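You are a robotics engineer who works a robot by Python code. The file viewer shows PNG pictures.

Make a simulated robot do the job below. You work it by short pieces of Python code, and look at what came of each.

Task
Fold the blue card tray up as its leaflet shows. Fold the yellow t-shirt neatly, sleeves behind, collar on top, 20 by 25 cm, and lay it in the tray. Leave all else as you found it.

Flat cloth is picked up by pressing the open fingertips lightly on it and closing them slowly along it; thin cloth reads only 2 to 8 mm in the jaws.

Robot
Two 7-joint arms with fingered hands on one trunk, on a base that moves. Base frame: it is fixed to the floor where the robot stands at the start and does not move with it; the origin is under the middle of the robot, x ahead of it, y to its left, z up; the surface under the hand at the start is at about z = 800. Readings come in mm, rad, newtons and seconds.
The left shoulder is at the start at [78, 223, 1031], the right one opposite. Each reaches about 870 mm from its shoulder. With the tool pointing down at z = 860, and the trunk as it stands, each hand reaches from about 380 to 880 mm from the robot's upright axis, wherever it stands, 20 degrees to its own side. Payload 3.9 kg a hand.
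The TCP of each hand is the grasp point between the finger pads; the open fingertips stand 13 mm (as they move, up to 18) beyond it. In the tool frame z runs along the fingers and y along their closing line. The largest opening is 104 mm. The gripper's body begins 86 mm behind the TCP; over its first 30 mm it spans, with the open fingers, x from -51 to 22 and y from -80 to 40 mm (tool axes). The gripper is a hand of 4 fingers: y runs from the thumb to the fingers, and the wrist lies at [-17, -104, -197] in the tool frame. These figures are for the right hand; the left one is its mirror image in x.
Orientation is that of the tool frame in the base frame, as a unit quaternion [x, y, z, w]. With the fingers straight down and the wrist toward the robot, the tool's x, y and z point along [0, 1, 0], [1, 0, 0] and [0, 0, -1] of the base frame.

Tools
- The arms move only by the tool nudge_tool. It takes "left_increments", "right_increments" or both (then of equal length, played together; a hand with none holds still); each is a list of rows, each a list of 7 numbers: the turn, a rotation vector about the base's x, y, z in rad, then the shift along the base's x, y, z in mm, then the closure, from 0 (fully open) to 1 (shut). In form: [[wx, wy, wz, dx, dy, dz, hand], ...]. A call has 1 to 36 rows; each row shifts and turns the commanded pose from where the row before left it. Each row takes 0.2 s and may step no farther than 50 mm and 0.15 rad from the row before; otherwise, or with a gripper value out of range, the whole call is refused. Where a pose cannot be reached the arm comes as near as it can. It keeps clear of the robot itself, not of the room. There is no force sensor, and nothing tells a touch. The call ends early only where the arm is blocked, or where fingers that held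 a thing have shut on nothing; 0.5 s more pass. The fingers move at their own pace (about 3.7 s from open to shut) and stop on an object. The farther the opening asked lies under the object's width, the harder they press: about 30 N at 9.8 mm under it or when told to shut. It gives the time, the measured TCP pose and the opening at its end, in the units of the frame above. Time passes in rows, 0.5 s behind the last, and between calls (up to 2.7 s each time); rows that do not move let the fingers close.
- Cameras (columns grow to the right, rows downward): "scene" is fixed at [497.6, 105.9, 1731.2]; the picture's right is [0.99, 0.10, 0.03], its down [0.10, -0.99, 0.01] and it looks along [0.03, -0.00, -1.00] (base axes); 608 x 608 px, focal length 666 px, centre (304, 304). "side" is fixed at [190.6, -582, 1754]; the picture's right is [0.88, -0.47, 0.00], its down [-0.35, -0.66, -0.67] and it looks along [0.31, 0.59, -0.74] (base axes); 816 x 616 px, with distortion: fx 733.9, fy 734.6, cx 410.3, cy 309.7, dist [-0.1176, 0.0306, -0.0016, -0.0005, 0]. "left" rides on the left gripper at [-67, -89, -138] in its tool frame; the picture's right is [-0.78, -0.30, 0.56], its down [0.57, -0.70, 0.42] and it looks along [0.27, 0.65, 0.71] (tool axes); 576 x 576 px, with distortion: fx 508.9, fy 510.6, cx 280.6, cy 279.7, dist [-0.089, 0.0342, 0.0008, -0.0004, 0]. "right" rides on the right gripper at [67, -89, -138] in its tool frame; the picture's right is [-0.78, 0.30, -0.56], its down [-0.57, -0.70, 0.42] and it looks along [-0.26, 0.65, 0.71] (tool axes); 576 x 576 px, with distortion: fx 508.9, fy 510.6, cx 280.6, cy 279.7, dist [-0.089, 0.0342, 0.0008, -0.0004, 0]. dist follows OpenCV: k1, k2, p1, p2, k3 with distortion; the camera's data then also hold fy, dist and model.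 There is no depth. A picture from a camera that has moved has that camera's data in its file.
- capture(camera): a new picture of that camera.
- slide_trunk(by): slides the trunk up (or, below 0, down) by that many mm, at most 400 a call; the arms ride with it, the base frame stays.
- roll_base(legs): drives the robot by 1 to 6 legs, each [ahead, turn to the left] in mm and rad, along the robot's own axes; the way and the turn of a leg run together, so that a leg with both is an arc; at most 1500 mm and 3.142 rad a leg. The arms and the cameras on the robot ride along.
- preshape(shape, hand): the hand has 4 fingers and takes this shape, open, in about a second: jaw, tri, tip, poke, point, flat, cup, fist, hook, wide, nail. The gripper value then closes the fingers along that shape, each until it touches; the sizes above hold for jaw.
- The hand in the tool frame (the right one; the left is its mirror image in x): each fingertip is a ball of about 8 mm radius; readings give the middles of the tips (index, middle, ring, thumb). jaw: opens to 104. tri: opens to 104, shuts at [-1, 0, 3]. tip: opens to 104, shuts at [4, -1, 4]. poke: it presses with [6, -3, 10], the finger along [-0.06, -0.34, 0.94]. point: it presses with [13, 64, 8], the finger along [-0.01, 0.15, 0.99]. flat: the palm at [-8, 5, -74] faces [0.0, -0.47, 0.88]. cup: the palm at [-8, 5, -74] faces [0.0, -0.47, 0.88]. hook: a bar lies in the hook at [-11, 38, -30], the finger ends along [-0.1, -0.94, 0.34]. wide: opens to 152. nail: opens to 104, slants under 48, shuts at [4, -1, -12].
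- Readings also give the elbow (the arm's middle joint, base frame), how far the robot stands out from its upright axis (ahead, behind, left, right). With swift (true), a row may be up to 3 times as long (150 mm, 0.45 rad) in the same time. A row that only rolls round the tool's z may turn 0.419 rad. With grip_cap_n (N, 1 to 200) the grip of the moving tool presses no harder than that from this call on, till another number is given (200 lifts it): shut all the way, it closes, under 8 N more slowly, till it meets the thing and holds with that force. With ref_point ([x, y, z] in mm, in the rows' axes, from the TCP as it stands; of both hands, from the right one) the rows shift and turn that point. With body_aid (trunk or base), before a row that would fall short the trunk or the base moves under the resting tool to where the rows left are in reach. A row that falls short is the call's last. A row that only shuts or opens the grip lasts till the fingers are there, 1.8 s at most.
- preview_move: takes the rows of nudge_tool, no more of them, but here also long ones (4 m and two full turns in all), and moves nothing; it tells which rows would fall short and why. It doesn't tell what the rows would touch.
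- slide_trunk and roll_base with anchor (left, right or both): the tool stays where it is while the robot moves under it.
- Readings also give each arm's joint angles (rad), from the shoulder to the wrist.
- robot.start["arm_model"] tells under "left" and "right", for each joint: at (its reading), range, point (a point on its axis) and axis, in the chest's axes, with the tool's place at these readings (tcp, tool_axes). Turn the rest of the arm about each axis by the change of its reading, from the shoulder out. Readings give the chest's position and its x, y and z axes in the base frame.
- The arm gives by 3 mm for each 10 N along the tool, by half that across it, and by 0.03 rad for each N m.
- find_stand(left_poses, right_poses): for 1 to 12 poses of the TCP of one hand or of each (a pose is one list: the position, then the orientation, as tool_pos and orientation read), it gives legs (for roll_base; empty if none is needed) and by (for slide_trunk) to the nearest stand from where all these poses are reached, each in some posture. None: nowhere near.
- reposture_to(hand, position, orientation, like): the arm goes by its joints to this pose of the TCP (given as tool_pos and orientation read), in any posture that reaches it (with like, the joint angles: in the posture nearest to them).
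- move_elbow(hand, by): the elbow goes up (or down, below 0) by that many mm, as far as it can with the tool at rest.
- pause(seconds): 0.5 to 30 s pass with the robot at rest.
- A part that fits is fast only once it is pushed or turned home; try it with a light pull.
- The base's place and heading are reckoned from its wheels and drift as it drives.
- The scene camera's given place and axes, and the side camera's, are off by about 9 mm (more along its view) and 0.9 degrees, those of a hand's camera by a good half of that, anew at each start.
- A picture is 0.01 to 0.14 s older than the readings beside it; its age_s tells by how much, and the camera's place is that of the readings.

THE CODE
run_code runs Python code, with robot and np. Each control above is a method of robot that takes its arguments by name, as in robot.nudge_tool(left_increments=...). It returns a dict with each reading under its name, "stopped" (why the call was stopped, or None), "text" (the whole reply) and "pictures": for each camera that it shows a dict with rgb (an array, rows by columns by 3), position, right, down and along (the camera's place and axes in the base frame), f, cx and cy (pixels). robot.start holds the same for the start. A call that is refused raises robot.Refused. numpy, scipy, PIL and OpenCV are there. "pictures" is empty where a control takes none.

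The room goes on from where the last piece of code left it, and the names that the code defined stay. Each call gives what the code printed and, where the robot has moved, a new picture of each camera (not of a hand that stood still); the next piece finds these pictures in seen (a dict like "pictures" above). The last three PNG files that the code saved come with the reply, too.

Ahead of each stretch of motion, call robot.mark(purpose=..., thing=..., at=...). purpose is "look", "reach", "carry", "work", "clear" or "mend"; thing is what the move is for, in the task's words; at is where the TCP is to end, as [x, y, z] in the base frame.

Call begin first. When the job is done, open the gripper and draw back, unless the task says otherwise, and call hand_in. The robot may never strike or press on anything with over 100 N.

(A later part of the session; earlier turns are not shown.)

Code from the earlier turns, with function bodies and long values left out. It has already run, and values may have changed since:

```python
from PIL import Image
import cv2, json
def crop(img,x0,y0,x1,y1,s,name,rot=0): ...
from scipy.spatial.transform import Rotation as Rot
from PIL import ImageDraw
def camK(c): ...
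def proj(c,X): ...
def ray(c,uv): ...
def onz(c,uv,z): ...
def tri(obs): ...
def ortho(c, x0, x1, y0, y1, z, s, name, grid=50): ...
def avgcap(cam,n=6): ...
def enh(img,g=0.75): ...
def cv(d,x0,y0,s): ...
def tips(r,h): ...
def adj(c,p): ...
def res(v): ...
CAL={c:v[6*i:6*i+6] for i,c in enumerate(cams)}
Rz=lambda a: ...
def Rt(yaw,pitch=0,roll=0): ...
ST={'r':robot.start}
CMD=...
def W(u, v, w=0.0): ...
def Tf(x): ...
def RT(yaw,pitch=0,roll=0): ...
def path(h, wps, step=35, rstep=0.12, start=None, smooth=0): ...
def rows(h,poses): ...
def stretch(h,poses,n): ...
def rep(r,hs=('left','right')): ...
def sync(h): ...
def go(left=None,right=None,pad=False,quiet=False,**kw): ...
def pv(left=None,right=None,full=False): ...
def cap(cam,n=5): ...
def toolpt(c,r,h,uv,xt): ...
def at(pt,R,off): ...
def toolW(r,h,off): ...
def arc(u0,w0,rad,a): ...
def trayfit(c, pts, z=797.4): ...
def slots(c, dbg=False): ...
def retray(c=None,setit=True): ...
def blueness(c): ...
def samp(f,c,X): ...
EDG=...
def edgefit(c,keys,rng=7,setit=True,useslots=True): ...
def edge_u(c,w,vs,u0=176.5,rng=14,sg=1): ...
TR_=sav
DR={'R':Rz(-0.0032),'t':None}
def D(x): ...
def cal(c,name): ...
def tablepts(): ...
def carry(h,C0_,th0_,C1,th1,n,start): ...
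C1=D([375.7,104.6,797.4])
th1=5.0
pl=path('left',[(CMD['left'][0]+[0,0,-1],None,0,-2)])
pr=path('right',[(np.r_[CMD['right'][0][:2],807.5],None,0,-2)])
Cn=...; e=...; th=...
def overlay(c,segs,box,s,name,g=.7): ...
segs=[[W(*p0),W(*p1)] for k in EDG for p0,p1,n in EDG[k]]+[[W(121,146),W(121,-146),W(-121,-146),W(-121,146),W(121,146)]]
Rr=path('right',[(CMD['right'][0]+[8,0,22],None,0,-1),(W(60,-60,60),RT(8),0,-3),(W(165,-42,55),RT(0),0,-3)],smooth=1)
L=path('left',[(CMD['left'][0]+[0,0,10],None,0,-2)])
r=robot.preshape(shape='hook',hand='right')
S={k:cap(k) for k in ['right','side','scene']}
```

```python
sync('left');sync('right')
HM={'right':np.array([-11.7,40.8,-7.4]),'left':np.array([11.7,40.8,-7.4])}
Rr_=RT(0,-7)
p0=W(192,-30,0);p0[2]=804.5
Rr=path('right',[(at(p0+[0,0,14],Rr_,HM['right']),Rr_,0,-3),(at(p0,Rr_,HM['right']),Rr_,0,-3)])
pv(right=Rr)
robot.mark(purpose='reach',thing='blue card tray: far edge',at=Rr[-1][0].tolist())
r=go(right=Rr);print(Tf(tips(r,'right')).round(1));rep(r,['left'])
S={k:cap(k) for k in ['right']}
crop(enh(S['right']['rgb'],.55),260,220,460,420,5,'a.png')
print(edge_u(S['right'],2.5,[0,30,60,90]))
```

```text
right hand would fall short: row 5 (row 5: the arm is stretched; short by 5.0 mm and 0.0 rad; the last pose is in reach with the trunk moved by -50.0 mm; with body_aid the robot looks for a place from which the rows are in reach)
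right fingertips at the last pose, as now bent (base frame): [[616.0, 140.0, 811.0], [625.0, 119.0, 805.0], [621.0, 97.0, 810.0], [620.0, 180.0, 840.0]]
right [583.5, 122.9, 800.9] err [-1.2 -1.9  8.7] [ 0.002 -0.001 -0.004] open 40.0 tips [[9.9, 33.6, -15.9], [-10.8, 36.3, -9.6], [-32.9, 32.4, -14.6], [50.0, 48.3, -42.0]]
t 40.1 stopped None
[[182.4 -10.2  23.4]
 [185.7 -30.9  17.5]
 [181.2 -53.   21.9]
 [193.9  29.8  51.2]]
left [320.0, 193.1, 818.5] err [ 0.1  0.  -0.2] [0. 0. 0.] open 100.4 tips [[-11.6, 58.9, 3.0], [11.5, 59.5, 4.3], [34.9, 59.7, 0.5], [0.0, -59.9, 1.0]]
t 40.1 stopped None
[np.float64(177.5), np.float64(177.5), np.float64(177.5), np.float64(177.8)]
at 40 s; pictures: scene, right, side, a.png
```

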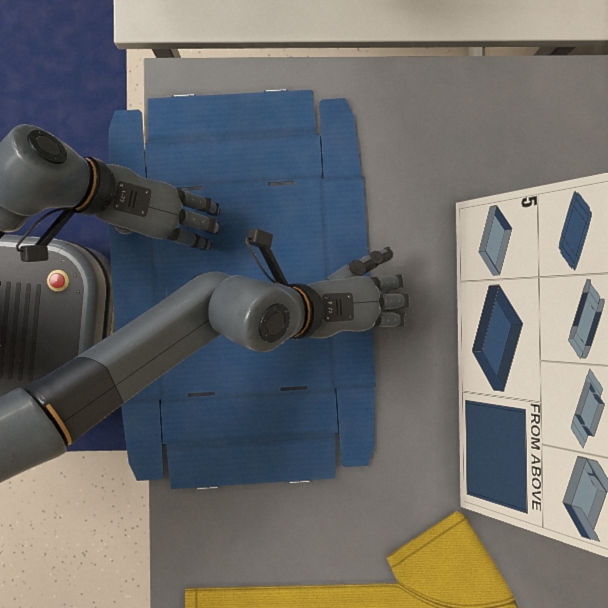

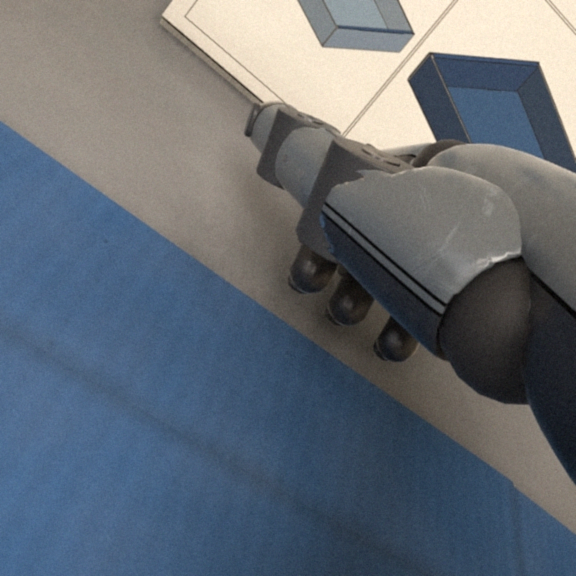

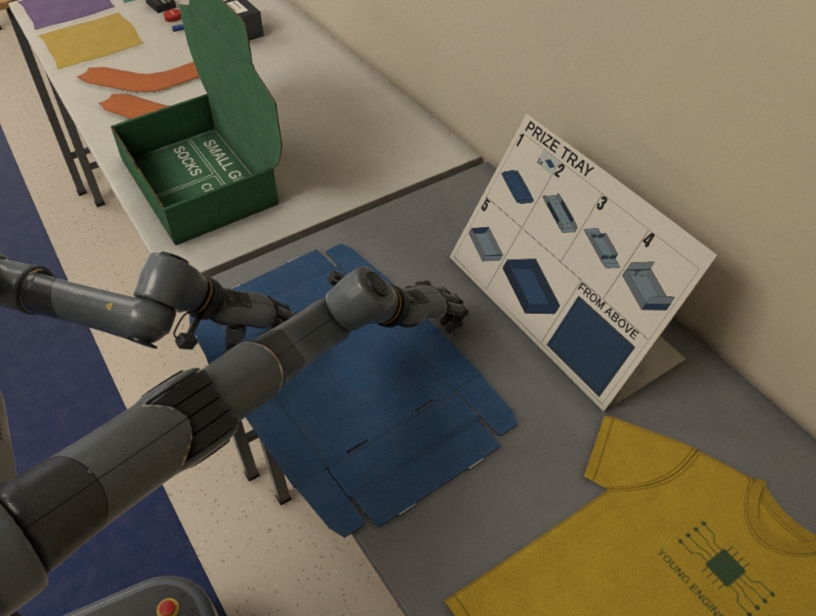

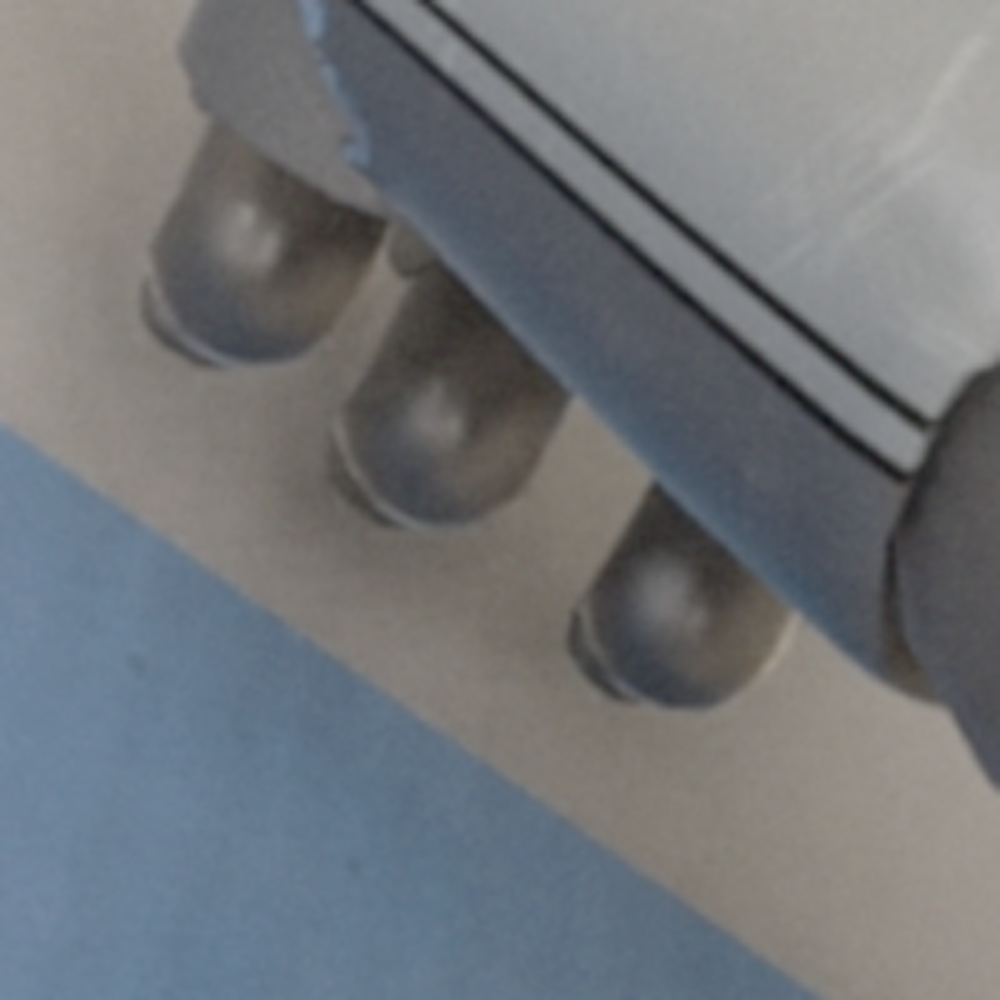

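```python
sync('right')
HM={'right':np.array([-10.8,36.3,-9.6]),'left':np.array([10.8,36.3,-9.6])}
Rr_=RT(0,-11)
p0=W(187,-30,0);p0[2]=805
Rr=path('right',[(at(p0,Rr_,HM['right']),Rr_,0,-3)])
t=pv(right=Rr)['text']
if t.startswith('every'):
    r=go(right=Rr);print(Tf(tips(r,'right')).round(1))
    S={k:cap(k) for k in ['right']}
    crop(enh(S['right']['rgb'],.55),260,220,460,420,5,'a.png')
```

```text
every row is in reach
right fingertips at the last pose, as now bent (base frame): [[614.0, 138.0, 811.0], [621.0, 118.0, 806.0], [619.0, 96.0, 810.0], [617.0, 179.0, 839.0]]
right [586.1, 123.8, 788.7] err [ 0.5 -0.2  0. ] [-0.004  0.003  0.005] open 40.0 tips [[9.9, 33.6, -15.9], [-10.8, 36.3, -9.6], [-32.9, 32.4, -14.6], [50.0, 48.3, -42.0]]
t 41.1 stopped None
[[183.6  -9.3  13.2]
 [187.5 -30.    7.6]
 [182.9 -52.1  11.8]
 [193.   30.9  41.4]]
at 41 s; pictures: scene, right, side, a.png
```

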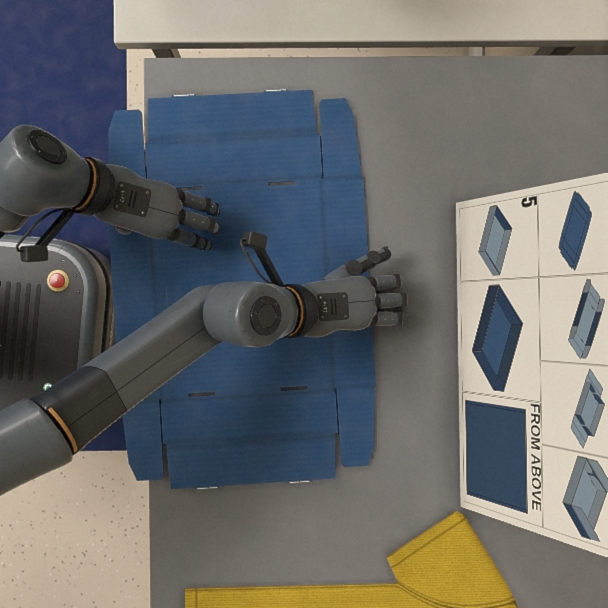

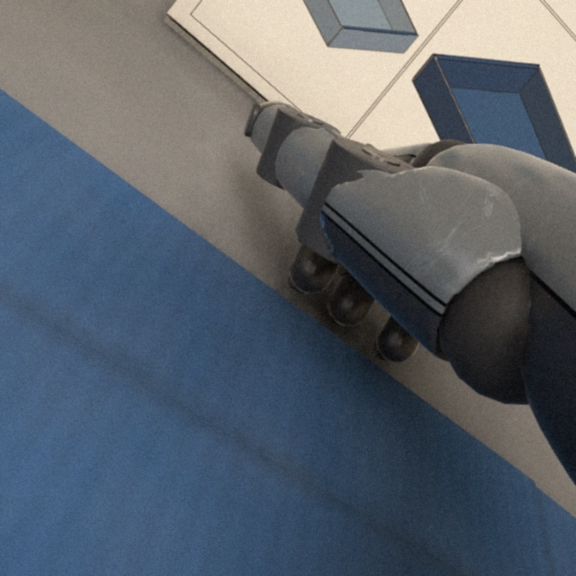

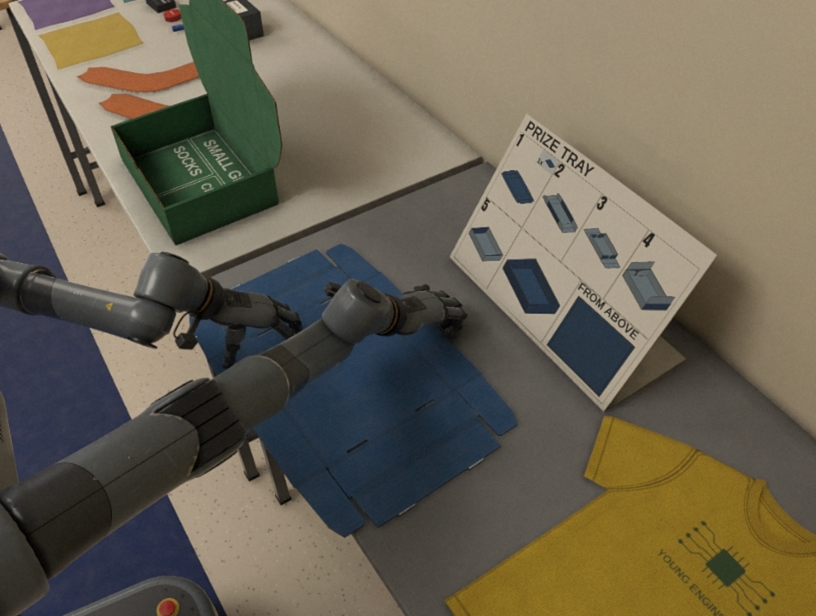

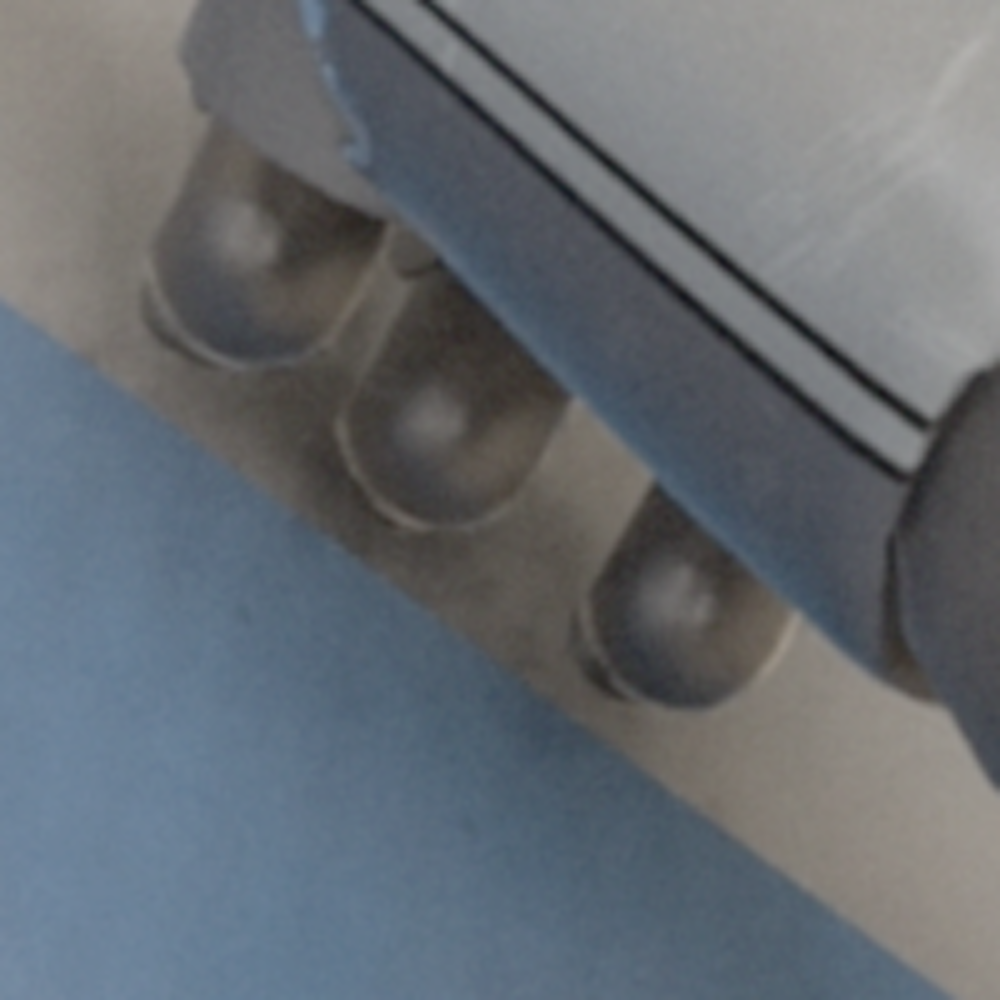

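```python
p1=W(183,-30,0);p1[2]=803.8
p2=W(187-61,-30,0);p2[2]=804.2
Rr=path('right',[(at(p1,Rr_,HM['right']),Rr_,0,-1),(at(p1*.9+p2*.1,Rr_,HM['right']),Rr_,0,-1),(at(p1*.08+p2*.92,RT(0,-9),HM['right']),RT(0,-9),0,12),(at(p2,RT(0,-9),HM['right']),None,0,-1)])
robot.mark(purpose='carry',thing='blue card tray',at=Rr[-1][0].tolist())
r=go(right=Rr)
S={k:cap(k) for k in ['scene','right']}
TR_['C']=W(-55,0);TR_['th']-=2
segs=lambda:[[W(*p0),W(*p1)] for k in EDG for p0,p1,n in EDG[k]]+[[W(121,146),W(121,-146),W(-121,-146),W(-121,146),W(121,146)]]
edgefit(S['scene'],['far','near','L','R','Ls','Rs'],rng=14,useslots=False);edgefit(S['scene'],['far','near','L','R','Ls','Rs'])
overlay(S['scene'],segs(),(50,70,400,510),2.5,'a.png')
print(Tf(tips(r,'left')).round(1),Tf(tips(r,'right')).round(1),Tf(D([[278.4,373.5,796],[303.5,98,796],[336,-259,796]])).round(1))
```

```text
right [524.9, 115.8, 789.9] err [0.2 0.4 0.9] [-0.007 -0.004  0.002] open 40.0 tips [[9.9, 33.6, -15.9], [-10.8, 36.3, -9.6], [-32.9, 32.4, -14.6], [50.0, 48.3, -42.0]]
t 42.8 stopped None
tray [378.8 126.2 797.4] 4.46 d [ 3.2 11.9] -1.56 {np.str_('far'): (37, -0.2), np.str_('R'): (17, -0.2), np.str_('L'): (8, -1.1), np.str_('Ls'): (9, -0.6), np.str_('near'): (47, -0.4), np.str_('Rs'): (15, 0.2)}
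tray [379.1 126.4 797.4] 4.43 d [0.4 0.3] -0.02 {np.str_('far'): (39, -0.1), np.str_('R'): (29, -0.3), np.str_('L'): (28, -0.5), np.str_('Ls'): (9, -0.2), np.str_('near'): (41, -0.4), np.str_('s'): (20, -0.4), np.str_('Rs'): (18, 0.6)}
[[   1.6   47.7   19.7]
 [   6.9   70.3   18.4]
 [  11.7   93.2   22.3]
 [-112.5   82.9   18.7]] [[174.4  -9.9  13.5]
 [179.4 -30.4   7.8]
 [176.2 -52.7  12.3]
 [182.2  31.   41.3]] [[ -80.8  251.6   -1.4]
 [ -78.   -25.    -1.4]
 [ -74.3 -383.5   -1.4]]
at 43 s; pictures: scene, right, side, a.png
```

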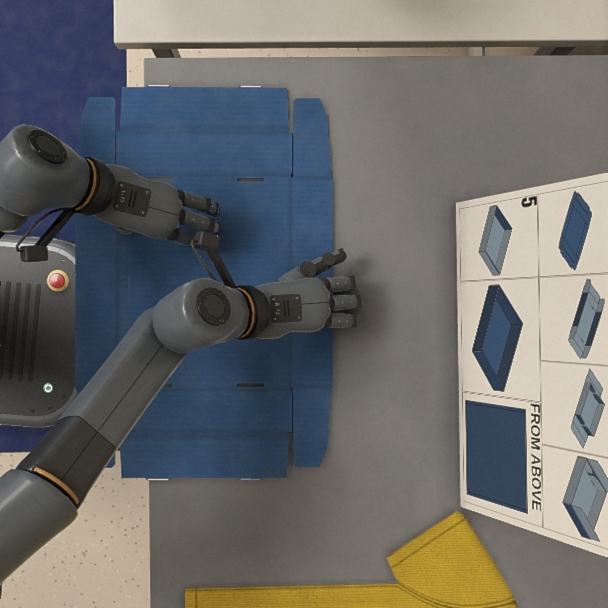

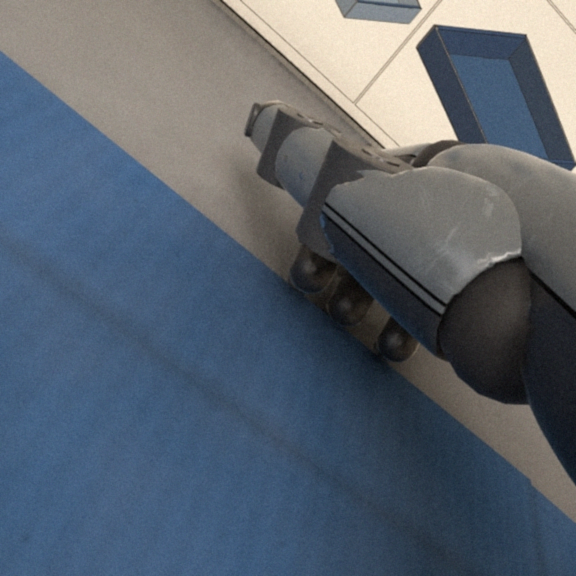

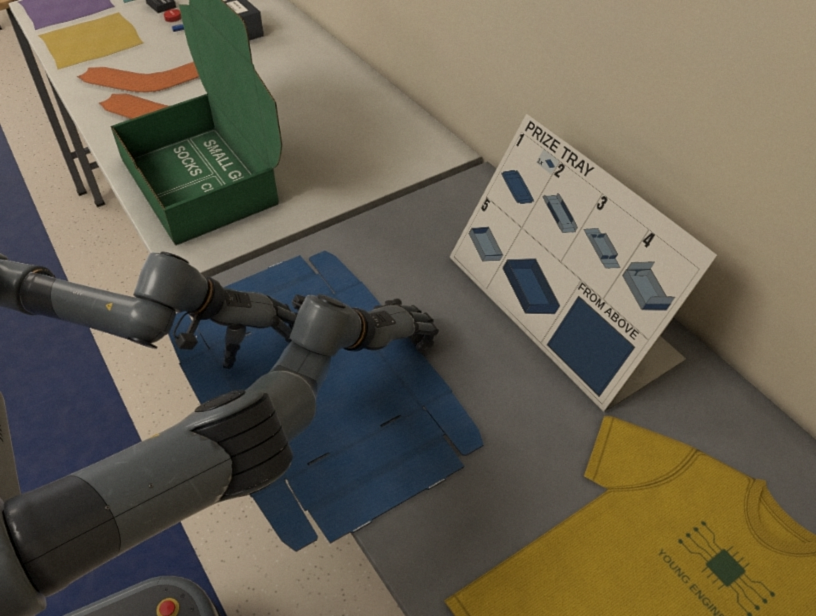

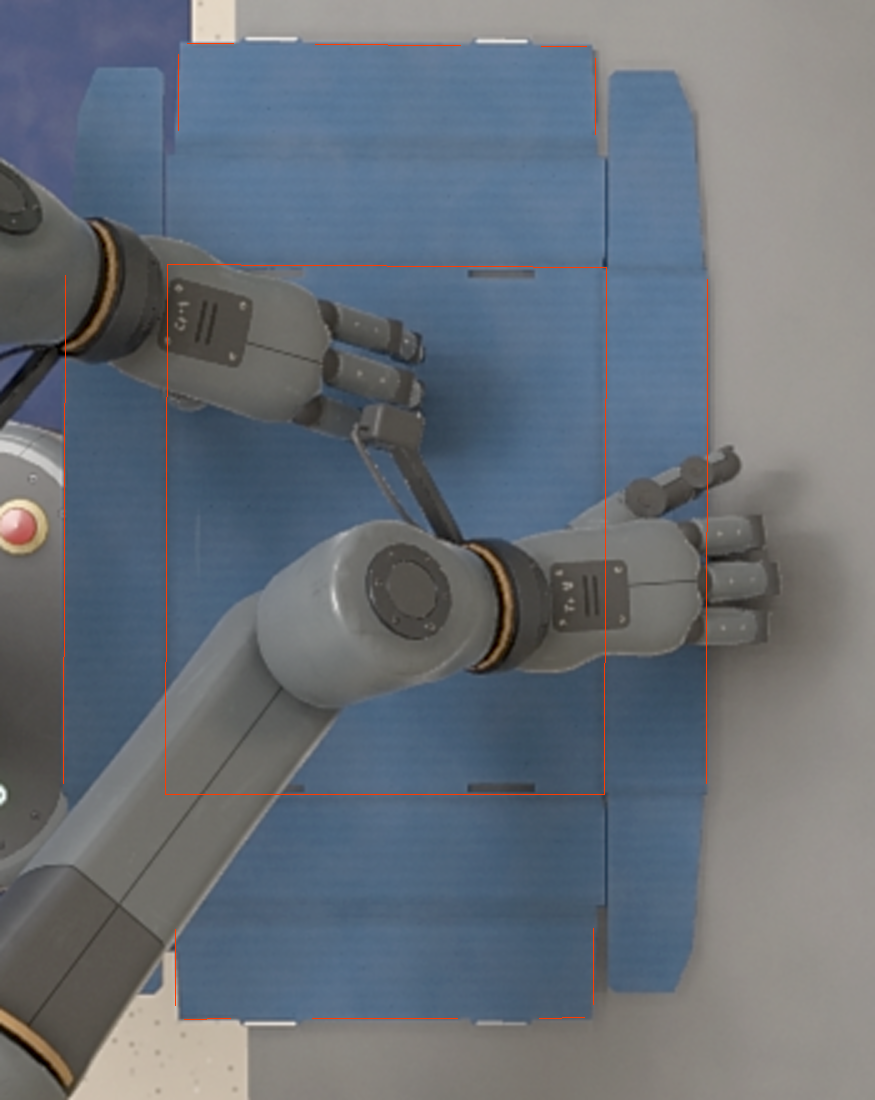

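```python
sync('left');sync('right')
print(Tf(CMD['left'][0]))
TH={'left':np.array([0,-59.9,1.0]),'right':np.array([0,-59.9,1.0])}
Rl=Rot.from_rotvec(np.radians(-7.5)*(Rz(np.radians(TR_['th']))@[0,1,0])).as_matrix()@RT(-8,-.8)
th_pt=W(-111,80,10.0-33*np.sin(np.radians(7))-.8)
L=path('left',[(at(W(-111,80,13),Rl,TH['left']),Rl,0,-4),(at(th_pt,Rl,TH['left']),Rl,0,-4)])
Rr_=RT(0,-3)
Rr=path('right',[(at(W(197,-38,12),RT(0,-8),HM['right']),RT(0,-8),0,-2),(at(W(200,-85,12),Rr_,HM['right']),Rr_,0,-3),(None,None,0,-3)],smooth=1)
pv(L,Rr)
robot.mark(purpose='work',thing='blue card tray: tip its far side up',at=L[-1][0].tolist())
r=go(L,Rr)
S={k:cap(k) for k in ['scene','side','right']}
print(Tf(tips(r,'left')).round(1),Tf(tips(r,'right')).round(1))
for w in(20,26,32):
    for k in S: print(w,k,[x and float(x) for x in edge_u(S[k],w,[-140,-30,0,30,60,120],rng=18)])
```

```text
[-53.81225364  70.92838186  21.2       ]
every row is in reach
left fingertips at the last pose, as now bent (base frame): [[379.0, 178.0, 817.0], [382.0, 201.0, 817.0], [383.0, 225.0, 820.0], [262.0, 198.0, 802.0]]
right fingertips at the last pose, as now bent (base frame): [[581.0, 77.0, 815.0], [586.0, 57.0, 809.0], [582.0, 34.0, 814.0], [591.0, 118.0, 842.0]]
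left [321.2, 193.4, 813.0] err [-0.1 -0.4  0.9] [ 0.001  0.008 -0.004] open 100.6 tips [[-11.6, 58.9, 3.0], [11.5, 59.5, 4.3], [34.9, 59.7, 0.5], [0.0, -59.9, 1.0]]
right [548.8, 64.6, 797.0] err [ 0.2 -0.6 -0.9] [0.005 0.003 0.001] open 40.0 tips [[9.9, 33.6, -15.9], [-10.8, 36.3, -9.6], [-32.9, 32.4, -14.6], [50.0, 48.3, -42.0]]
t 44.8 stopped None
[[   3.9   51.3   20.4]
 [   8.    74.1   19.6]
 [  11.    97.2   23.8]
 [-111.2   79.8    6.5]] [[ 197.1  -64.9   17.2]
 [ 200.2  -85.6   10.9]
 [ 196.  -107.7   15.6]
 [ 210.5  -25.    44.2]]
20 scene [177.2, 166.5, 178.2, 178.2, 178.2, 178.0]
20 side [179.5, None, 168.8, None, 180.0, 179.2]
20 right [183.5, 184.5, 184.8, 184.8, 165.0, None]
26 scene [176.8, 166.2, 177.8, 177.8, 178.0, 177.5]
26 side [177.0, None, 167.0, None, 177.0, 176.2]
26 right [177.8, 178.5, 178.8, 178.8, None, None]
32 scene [176.5, 165.8, 177.5, 177.5, 177.5, 177.2]
32 side [175.0, None, 166.2, None, 174.5, 174.2]
32 right [171.5, 172.5, 172.5, 173.0, None, None]
at 45 s; pictures: scene, right, left, side
```

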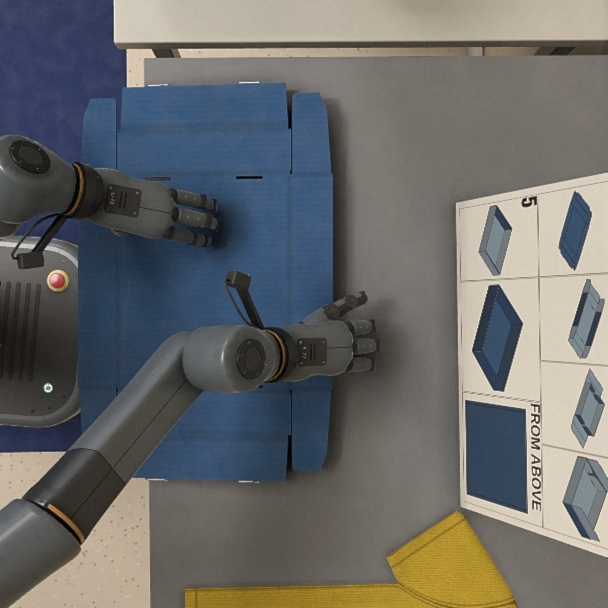

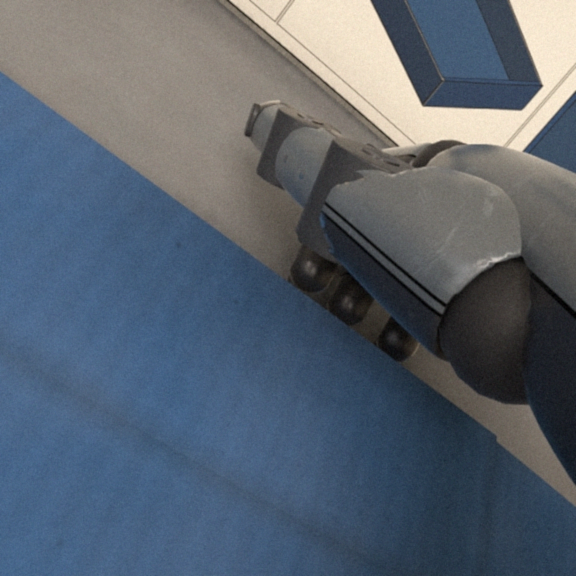

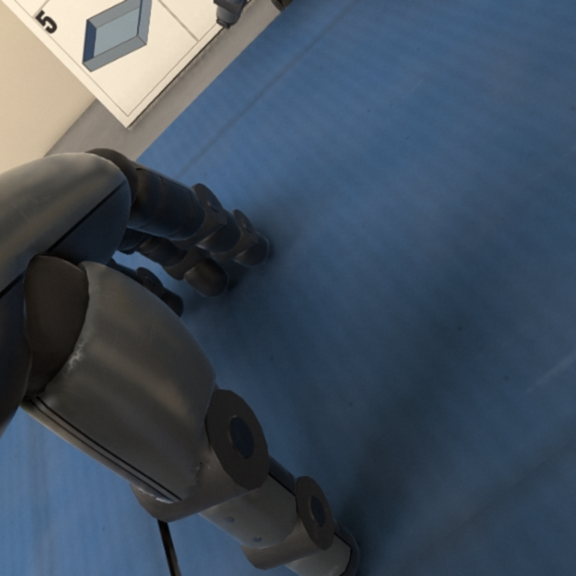

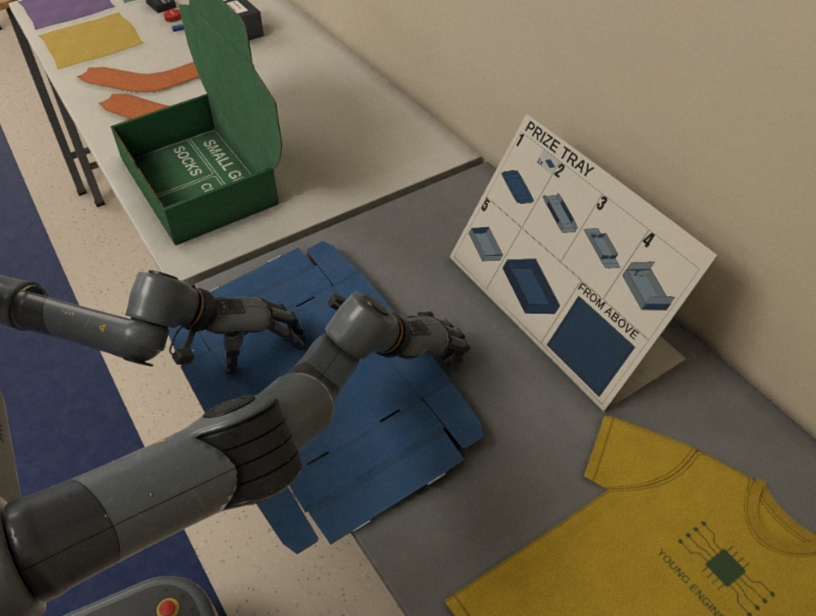

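```python
HR={'right':np.array([-10.8,33,-15.2]),'left':np.array([10.8,33,-15.2])}
Rr_=RT(0,-2)
robot.mark(purpose='work',thing='blue card tray: far long wall',at=at(W(165,-85,14),Rr_,HR['right']).tolist())
Rr=path('right',[(at(W(190,-85,9.3),Rr_,HM['right']),Rr_,0,-1),(at(W(176,-85,9.3),Rr_,HM['right']),Rr_,0,-2),(at(W(168,-85,10.5),Rr_,HM['right']),Rr_,0,-1),(None,None,0,-7)])
Rl=RT(-8,-1)
L=path('left',[(None,None,0,-4),(W(-35,71,24),Rl,0,-1),(W(-5,71,27),Rl,0,-1),(W(3,71,21),Rl,0,-1),(W(3,71,7),Rl,0,-4)])
r=go(L,Rr)
S={k:cap(k) for k in ['scene','side','right']}
print(Tf(tips(r,'left')).round(1),Tf(tips(r,'right')).round(1))
edgefit(S['scene'],['near','L','R','Ls','Rs'])
```

```text
left [377.5, 196.5, 812.0] err [ 0.9 -1.   7.6] [ 0.    -0.014 -0.004] open 100.1 tips [[-11.6, 58.9, 3.0], [11.2, 58.1, 3.4], [34.9, 59.7, 0.5], [0.9, -60.3, 0.7]]
right [515.7, 61.7, 794.9] err [-0.8 -1.  -2.1] [0.002 0.011 0.   ] open 40.0 tips [[9.9, 33.6, -15.9], [-10.8, 36.3, -9.6], [-32.9, 32.4, -14.6], [50.0, 48.3, -42.0]]
t 47.7 stopped None
[[ 60.5  50.   13.4]
 [ 63.   72.7  13. ]
 [ 67.9  96.   16. ]
 [-55.7  79.5  12. ]] [[ 164.4  -65.2   14.2]
 [ 167.2  -85.9    7.9]
 [ 163.2 -108.    12.8]
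 [ 178.4  -25.2   40.8]]
tray [378.5 126.2 797.4] 4.0 d [-0.7 -0.2] -0.43 {np.str_('R'): (4, -4.6), np.str_('L'): (28, -0.1), np.str_('Ls'): (9, 0.6), np.str_('near'): (14, -3.7), np.str_('s'): (10, 0.3), np.str_('Rs'): (8, -0.7)}
at 48 s; pictures: scene, right, left, side
```

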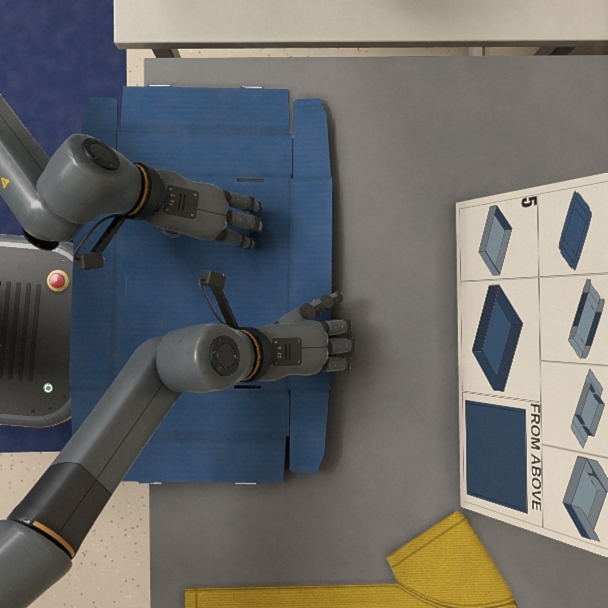

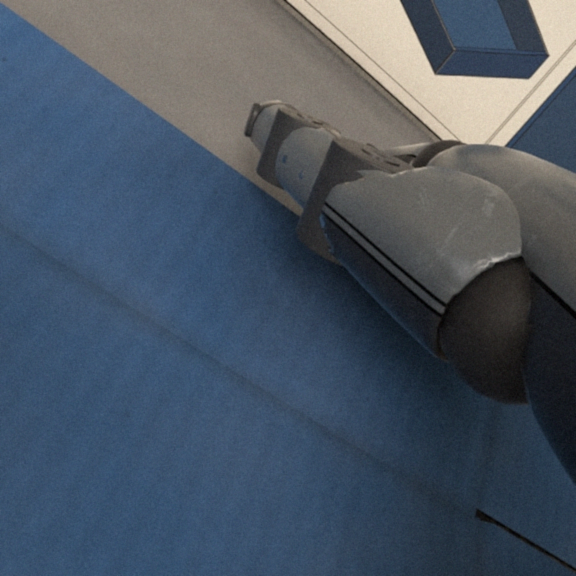

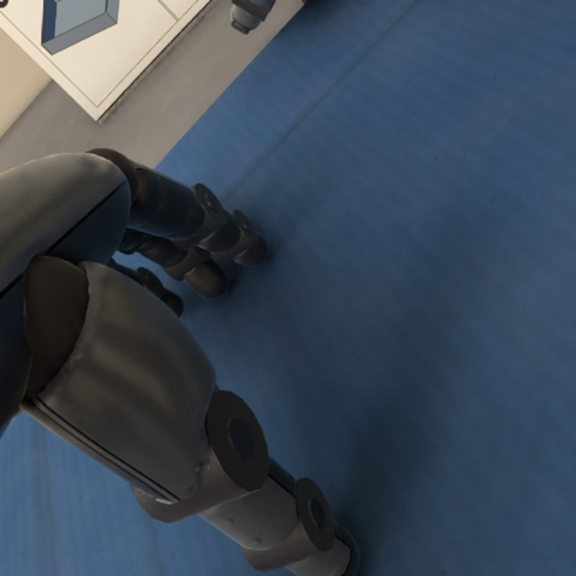

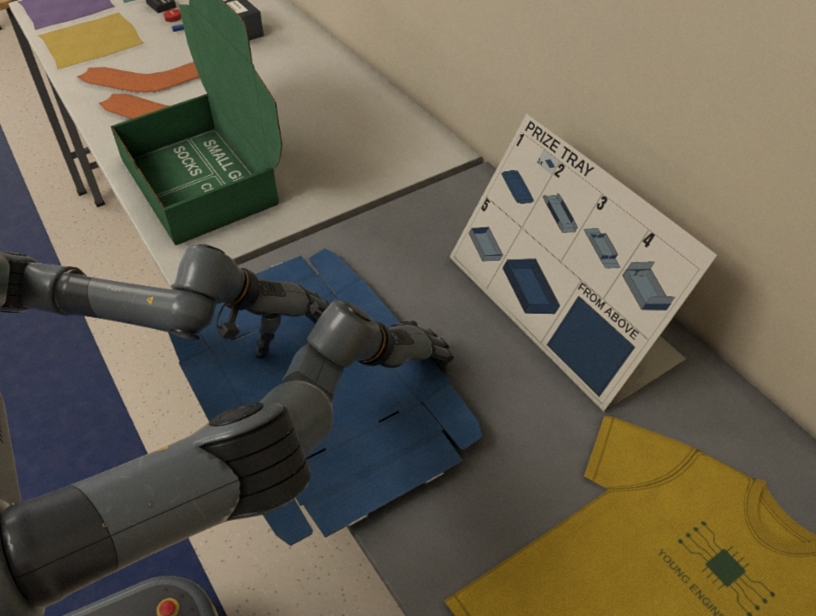

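```python
crop(enh(S['scene']['rgb']),220,360,370,500,7,'a.png')
crop(enh(S['side']['rgb']),290,350,500,550,6,'b.png')
crop(enh(S['scene']['rgb']),220,70,370,210,7,'c.png')
```

```text
at 48 s; pictures: a.png, b.png, c.png
```

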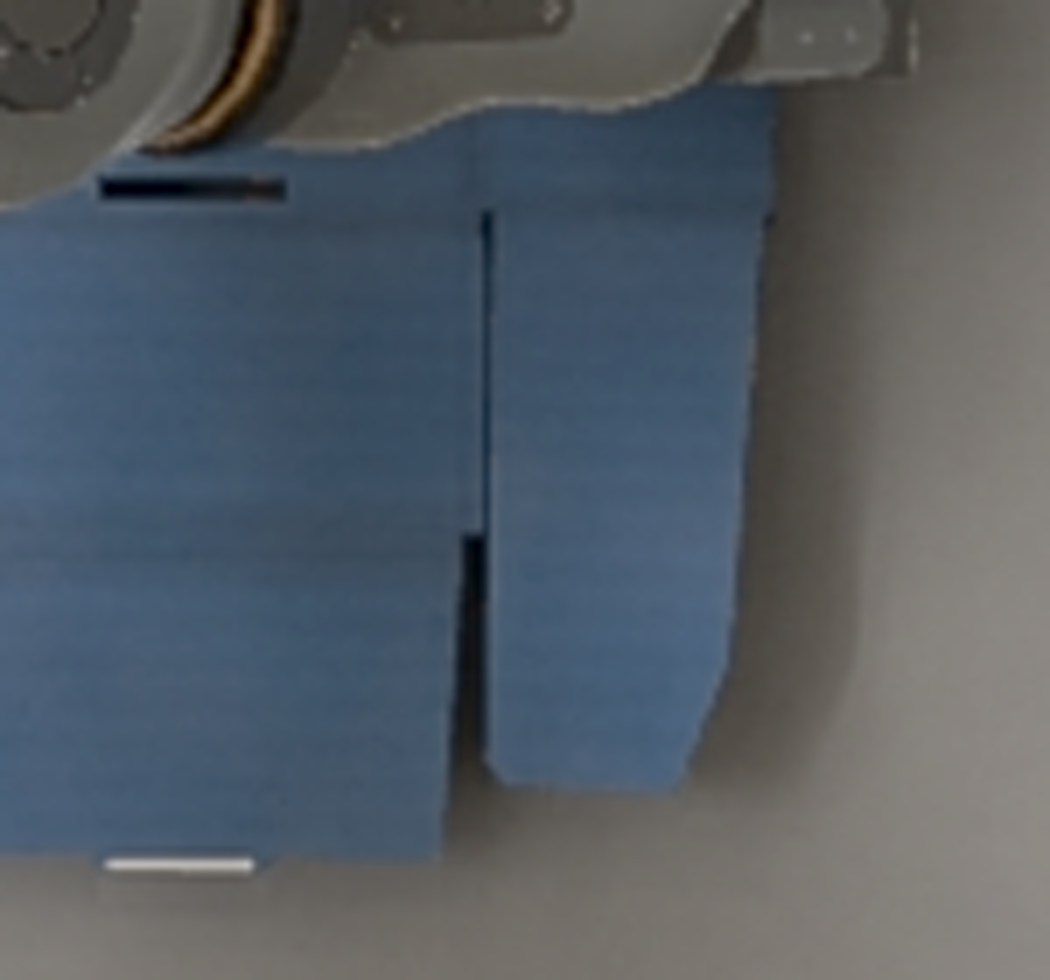

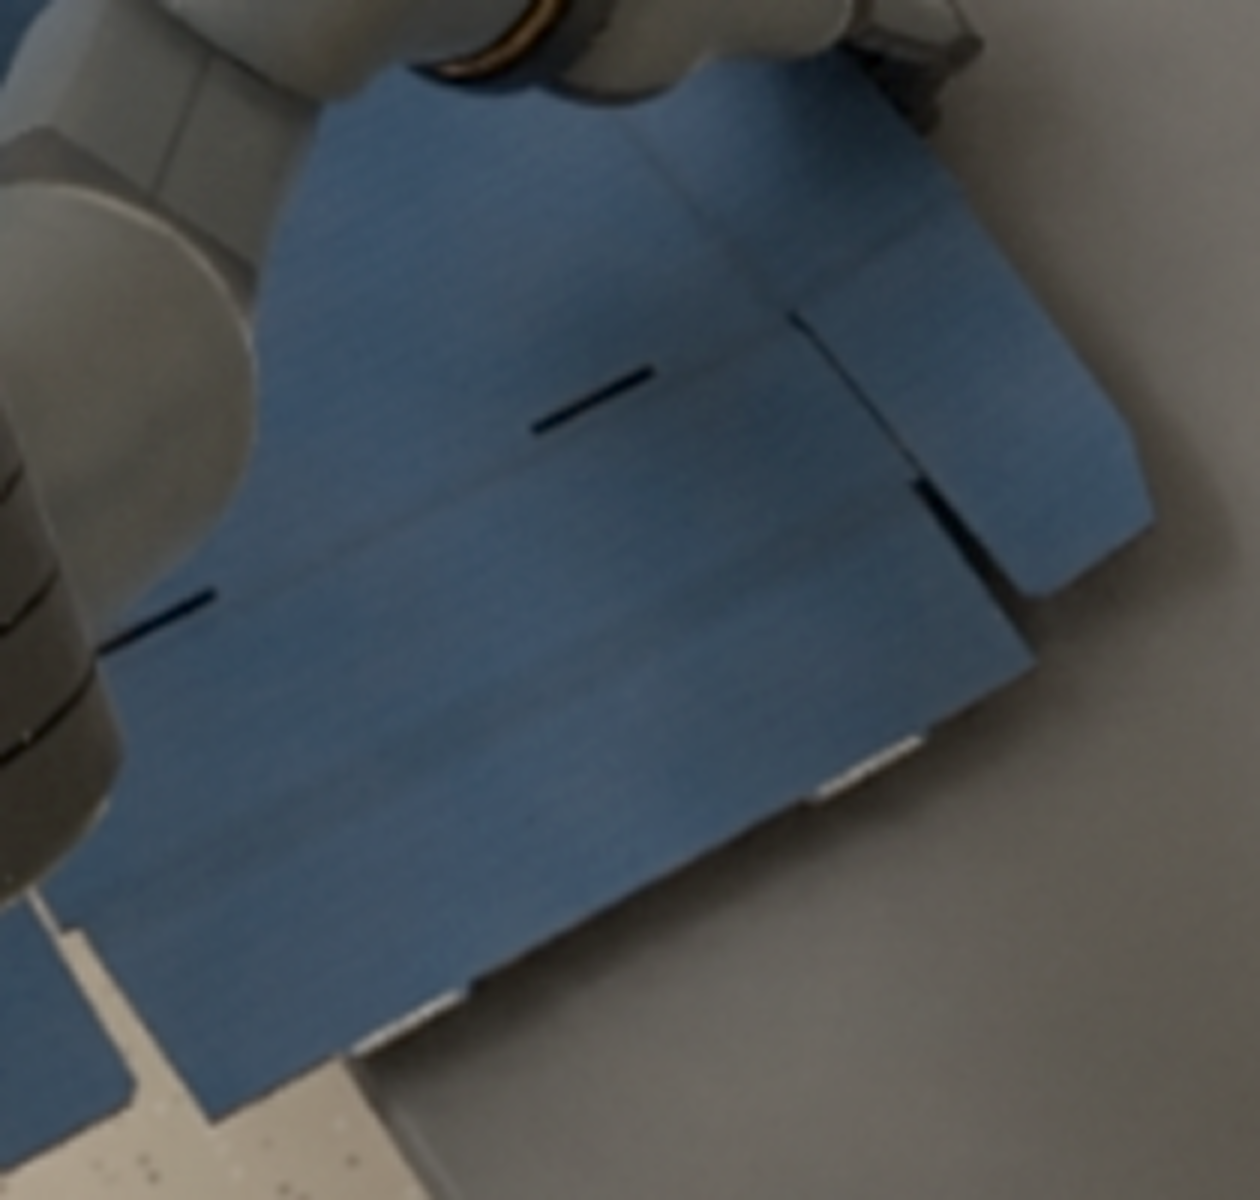

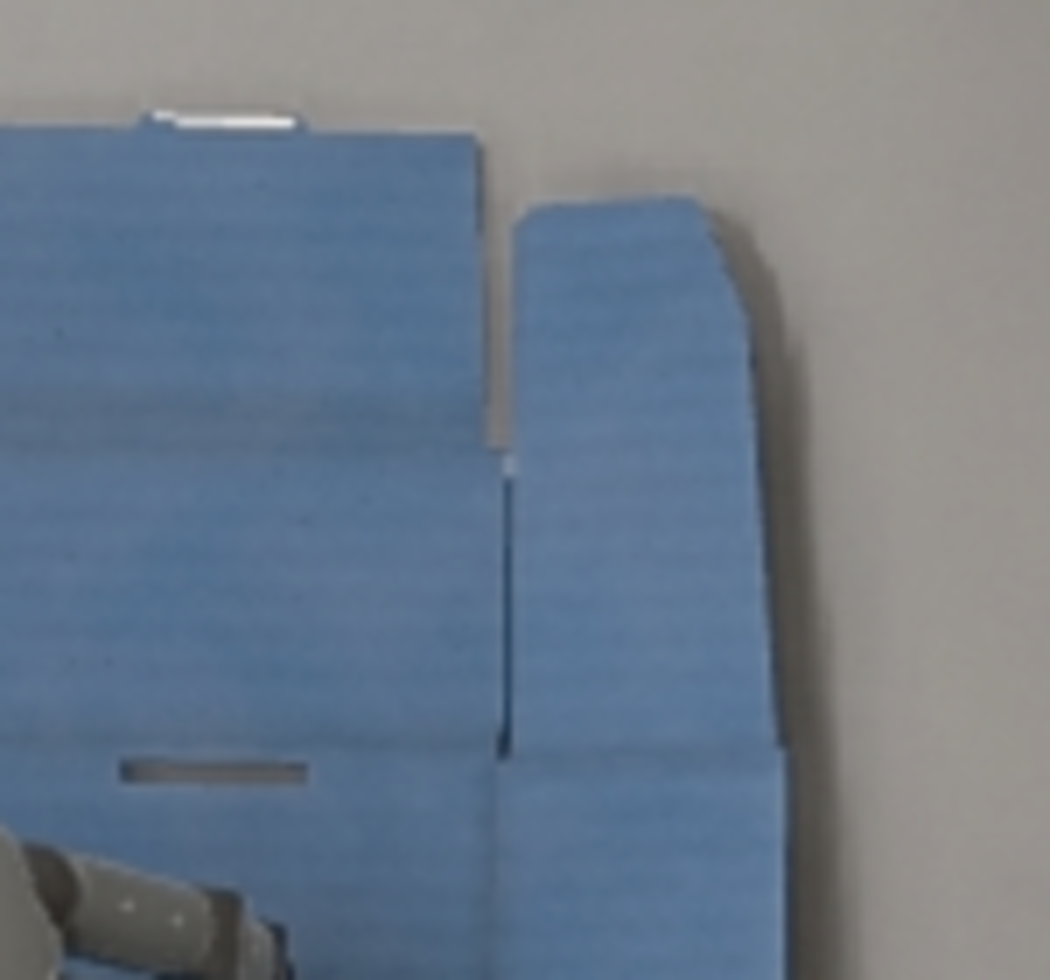

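```python
def t2(a,b,ca,cb):
    x,e=tri([(S['scene'],(ca[0]+a[0]/ca[2],ca[1]+a[1]/ca[2])),(S['side'],(cb[0]+b[0]/cb[2],cb[1]+b[1]/cb[2]))]);return Tf(x).round(1),e
ca=(220,360,7);cb=(290,350,6)
for nm,a,b in[('FR',(488,212),(790,313)),('slot0',(100,187),(532,432)),('slot1',(286,190),(653,370)),('nFR',(772,220),(966,203)),('eFR',(678,792),(1155,518)),('iFR',(440,860),(1037,662)),('step',(463,537),(912,486))]:
    print(nm,t2(a,b,ca,cb))
```

```text
FR (array([ 119.7, -146. ,   16.5]), [0.1, 0.1])
slot0 (array([  44.3, -141.8,   15.9]), [0.1, 0.1])
slot1 (array([  80.4, -142.1,   16.1]), [0.2, 0.2])
nFR (array([ 174.4, -146.1,   25.1]), [0.1, 0.1])
eFR (array([ 157.2, -254.8,   31.4]), [0.0, 0.0])
iFR (array([ 111.8, -269.8,   24.8]), [0.1, 0.1])
step (array([ 115.8, -208.7,   19.7]), [0.2, 0.2])
at 48 s; pictures: none, as the robot has not moved
```

```python
HI={'right':np.array([9.9,33.6,-15.9]),'left':np.array([-9.9,33.6,-15.9])}
TR_['C']=np.array([378.6,126.3,797.4]);TR_['th']=4.1
def wallpt(phi,rho,n=9.5,h=(121.5,1.3)):
    a=np.radians(phi);return h[0]+rho*np.cos(a)+n*np.sin(a),h[1]+rho*np.sin(a)-n*np.cos(a)
def hookwp(phi,v,roll,rho=46,pitch=-2):
    u,w=wallpt(phi,rho);R=RT(0,pitch,roll);return (at(W(u,v,w),R,HI['right']),R,0,-1)
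wp=[hookwp(*a) for a in[(32,-58,1),(34,-48,3),(37,-38,5),(41,-29,7),(46,-22,9),(52,-17,11),(58,-15,12),(64,-15,12)]]
Rr=path('right',wp);L=path('left',[(W(3,71,2.5),None,0,-3)])
pv(right=Rr)
robot.mark(purpose='work',thing='blue card tray: far long wall',at=Rr[-1][0].tolist())
r=go(L,Rr,pad=True)
S={k:cap(k) for k in ['scene','side','right']}
print(Tf(tips(r,'left')).round(1),Tf(tips(r,'right')).round(1))
crop(enh(S['scene']['rgb']),220,360,370,500,7,'a.png')
crop(enh(S['side']['rgb']),290,350,500,550,6,'b.png')
```

```text
every row is in reach
right fingertips at the last pose, as now bent (base frame): [[530.0, 122.0, 835.0], [535.0, 103.0, 825.0], [531.0, 80.0, 825.0], [540.0, 156.0, 869.0]]
left [379.4, 197.6, 807.9] err [2.9 0.3 8. ] [ 0.004 -0.015  0.001] open 94.3 tips [[-11.6, 58.9, 3.0], [11.5, 62.2, 2.9], [34.9, 59.7, 0.5], [0.3, -62.1, -0.2]]
right [499.1, 110.3, 814.5] err [ 2.  -3.1 -2.6] [ 0.003  0.01  -0.01 ] open 40.0 tips [[9.9, 33.6, -15.9], [-10.8, 36.3, -9.6], [-32.9, 32.4, -14.6], [50.0, 48.3, -42.0]]
t 49.8 stopped None
[[ 62.8  51.8   9.3]
 [ 69.1  74.2   9.7]
 [ 69.7  97.8  12.1]
 [-55.6  79.6   8.7]] [[152.3 -18.6  35.6]
 [155.  -37.5  25.1]
 [150.9 -60.1  25.2]
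 [166.4  14.9  69.9]]
at 50 s; pictures: scene, right, left, side, a.png, b.png
```

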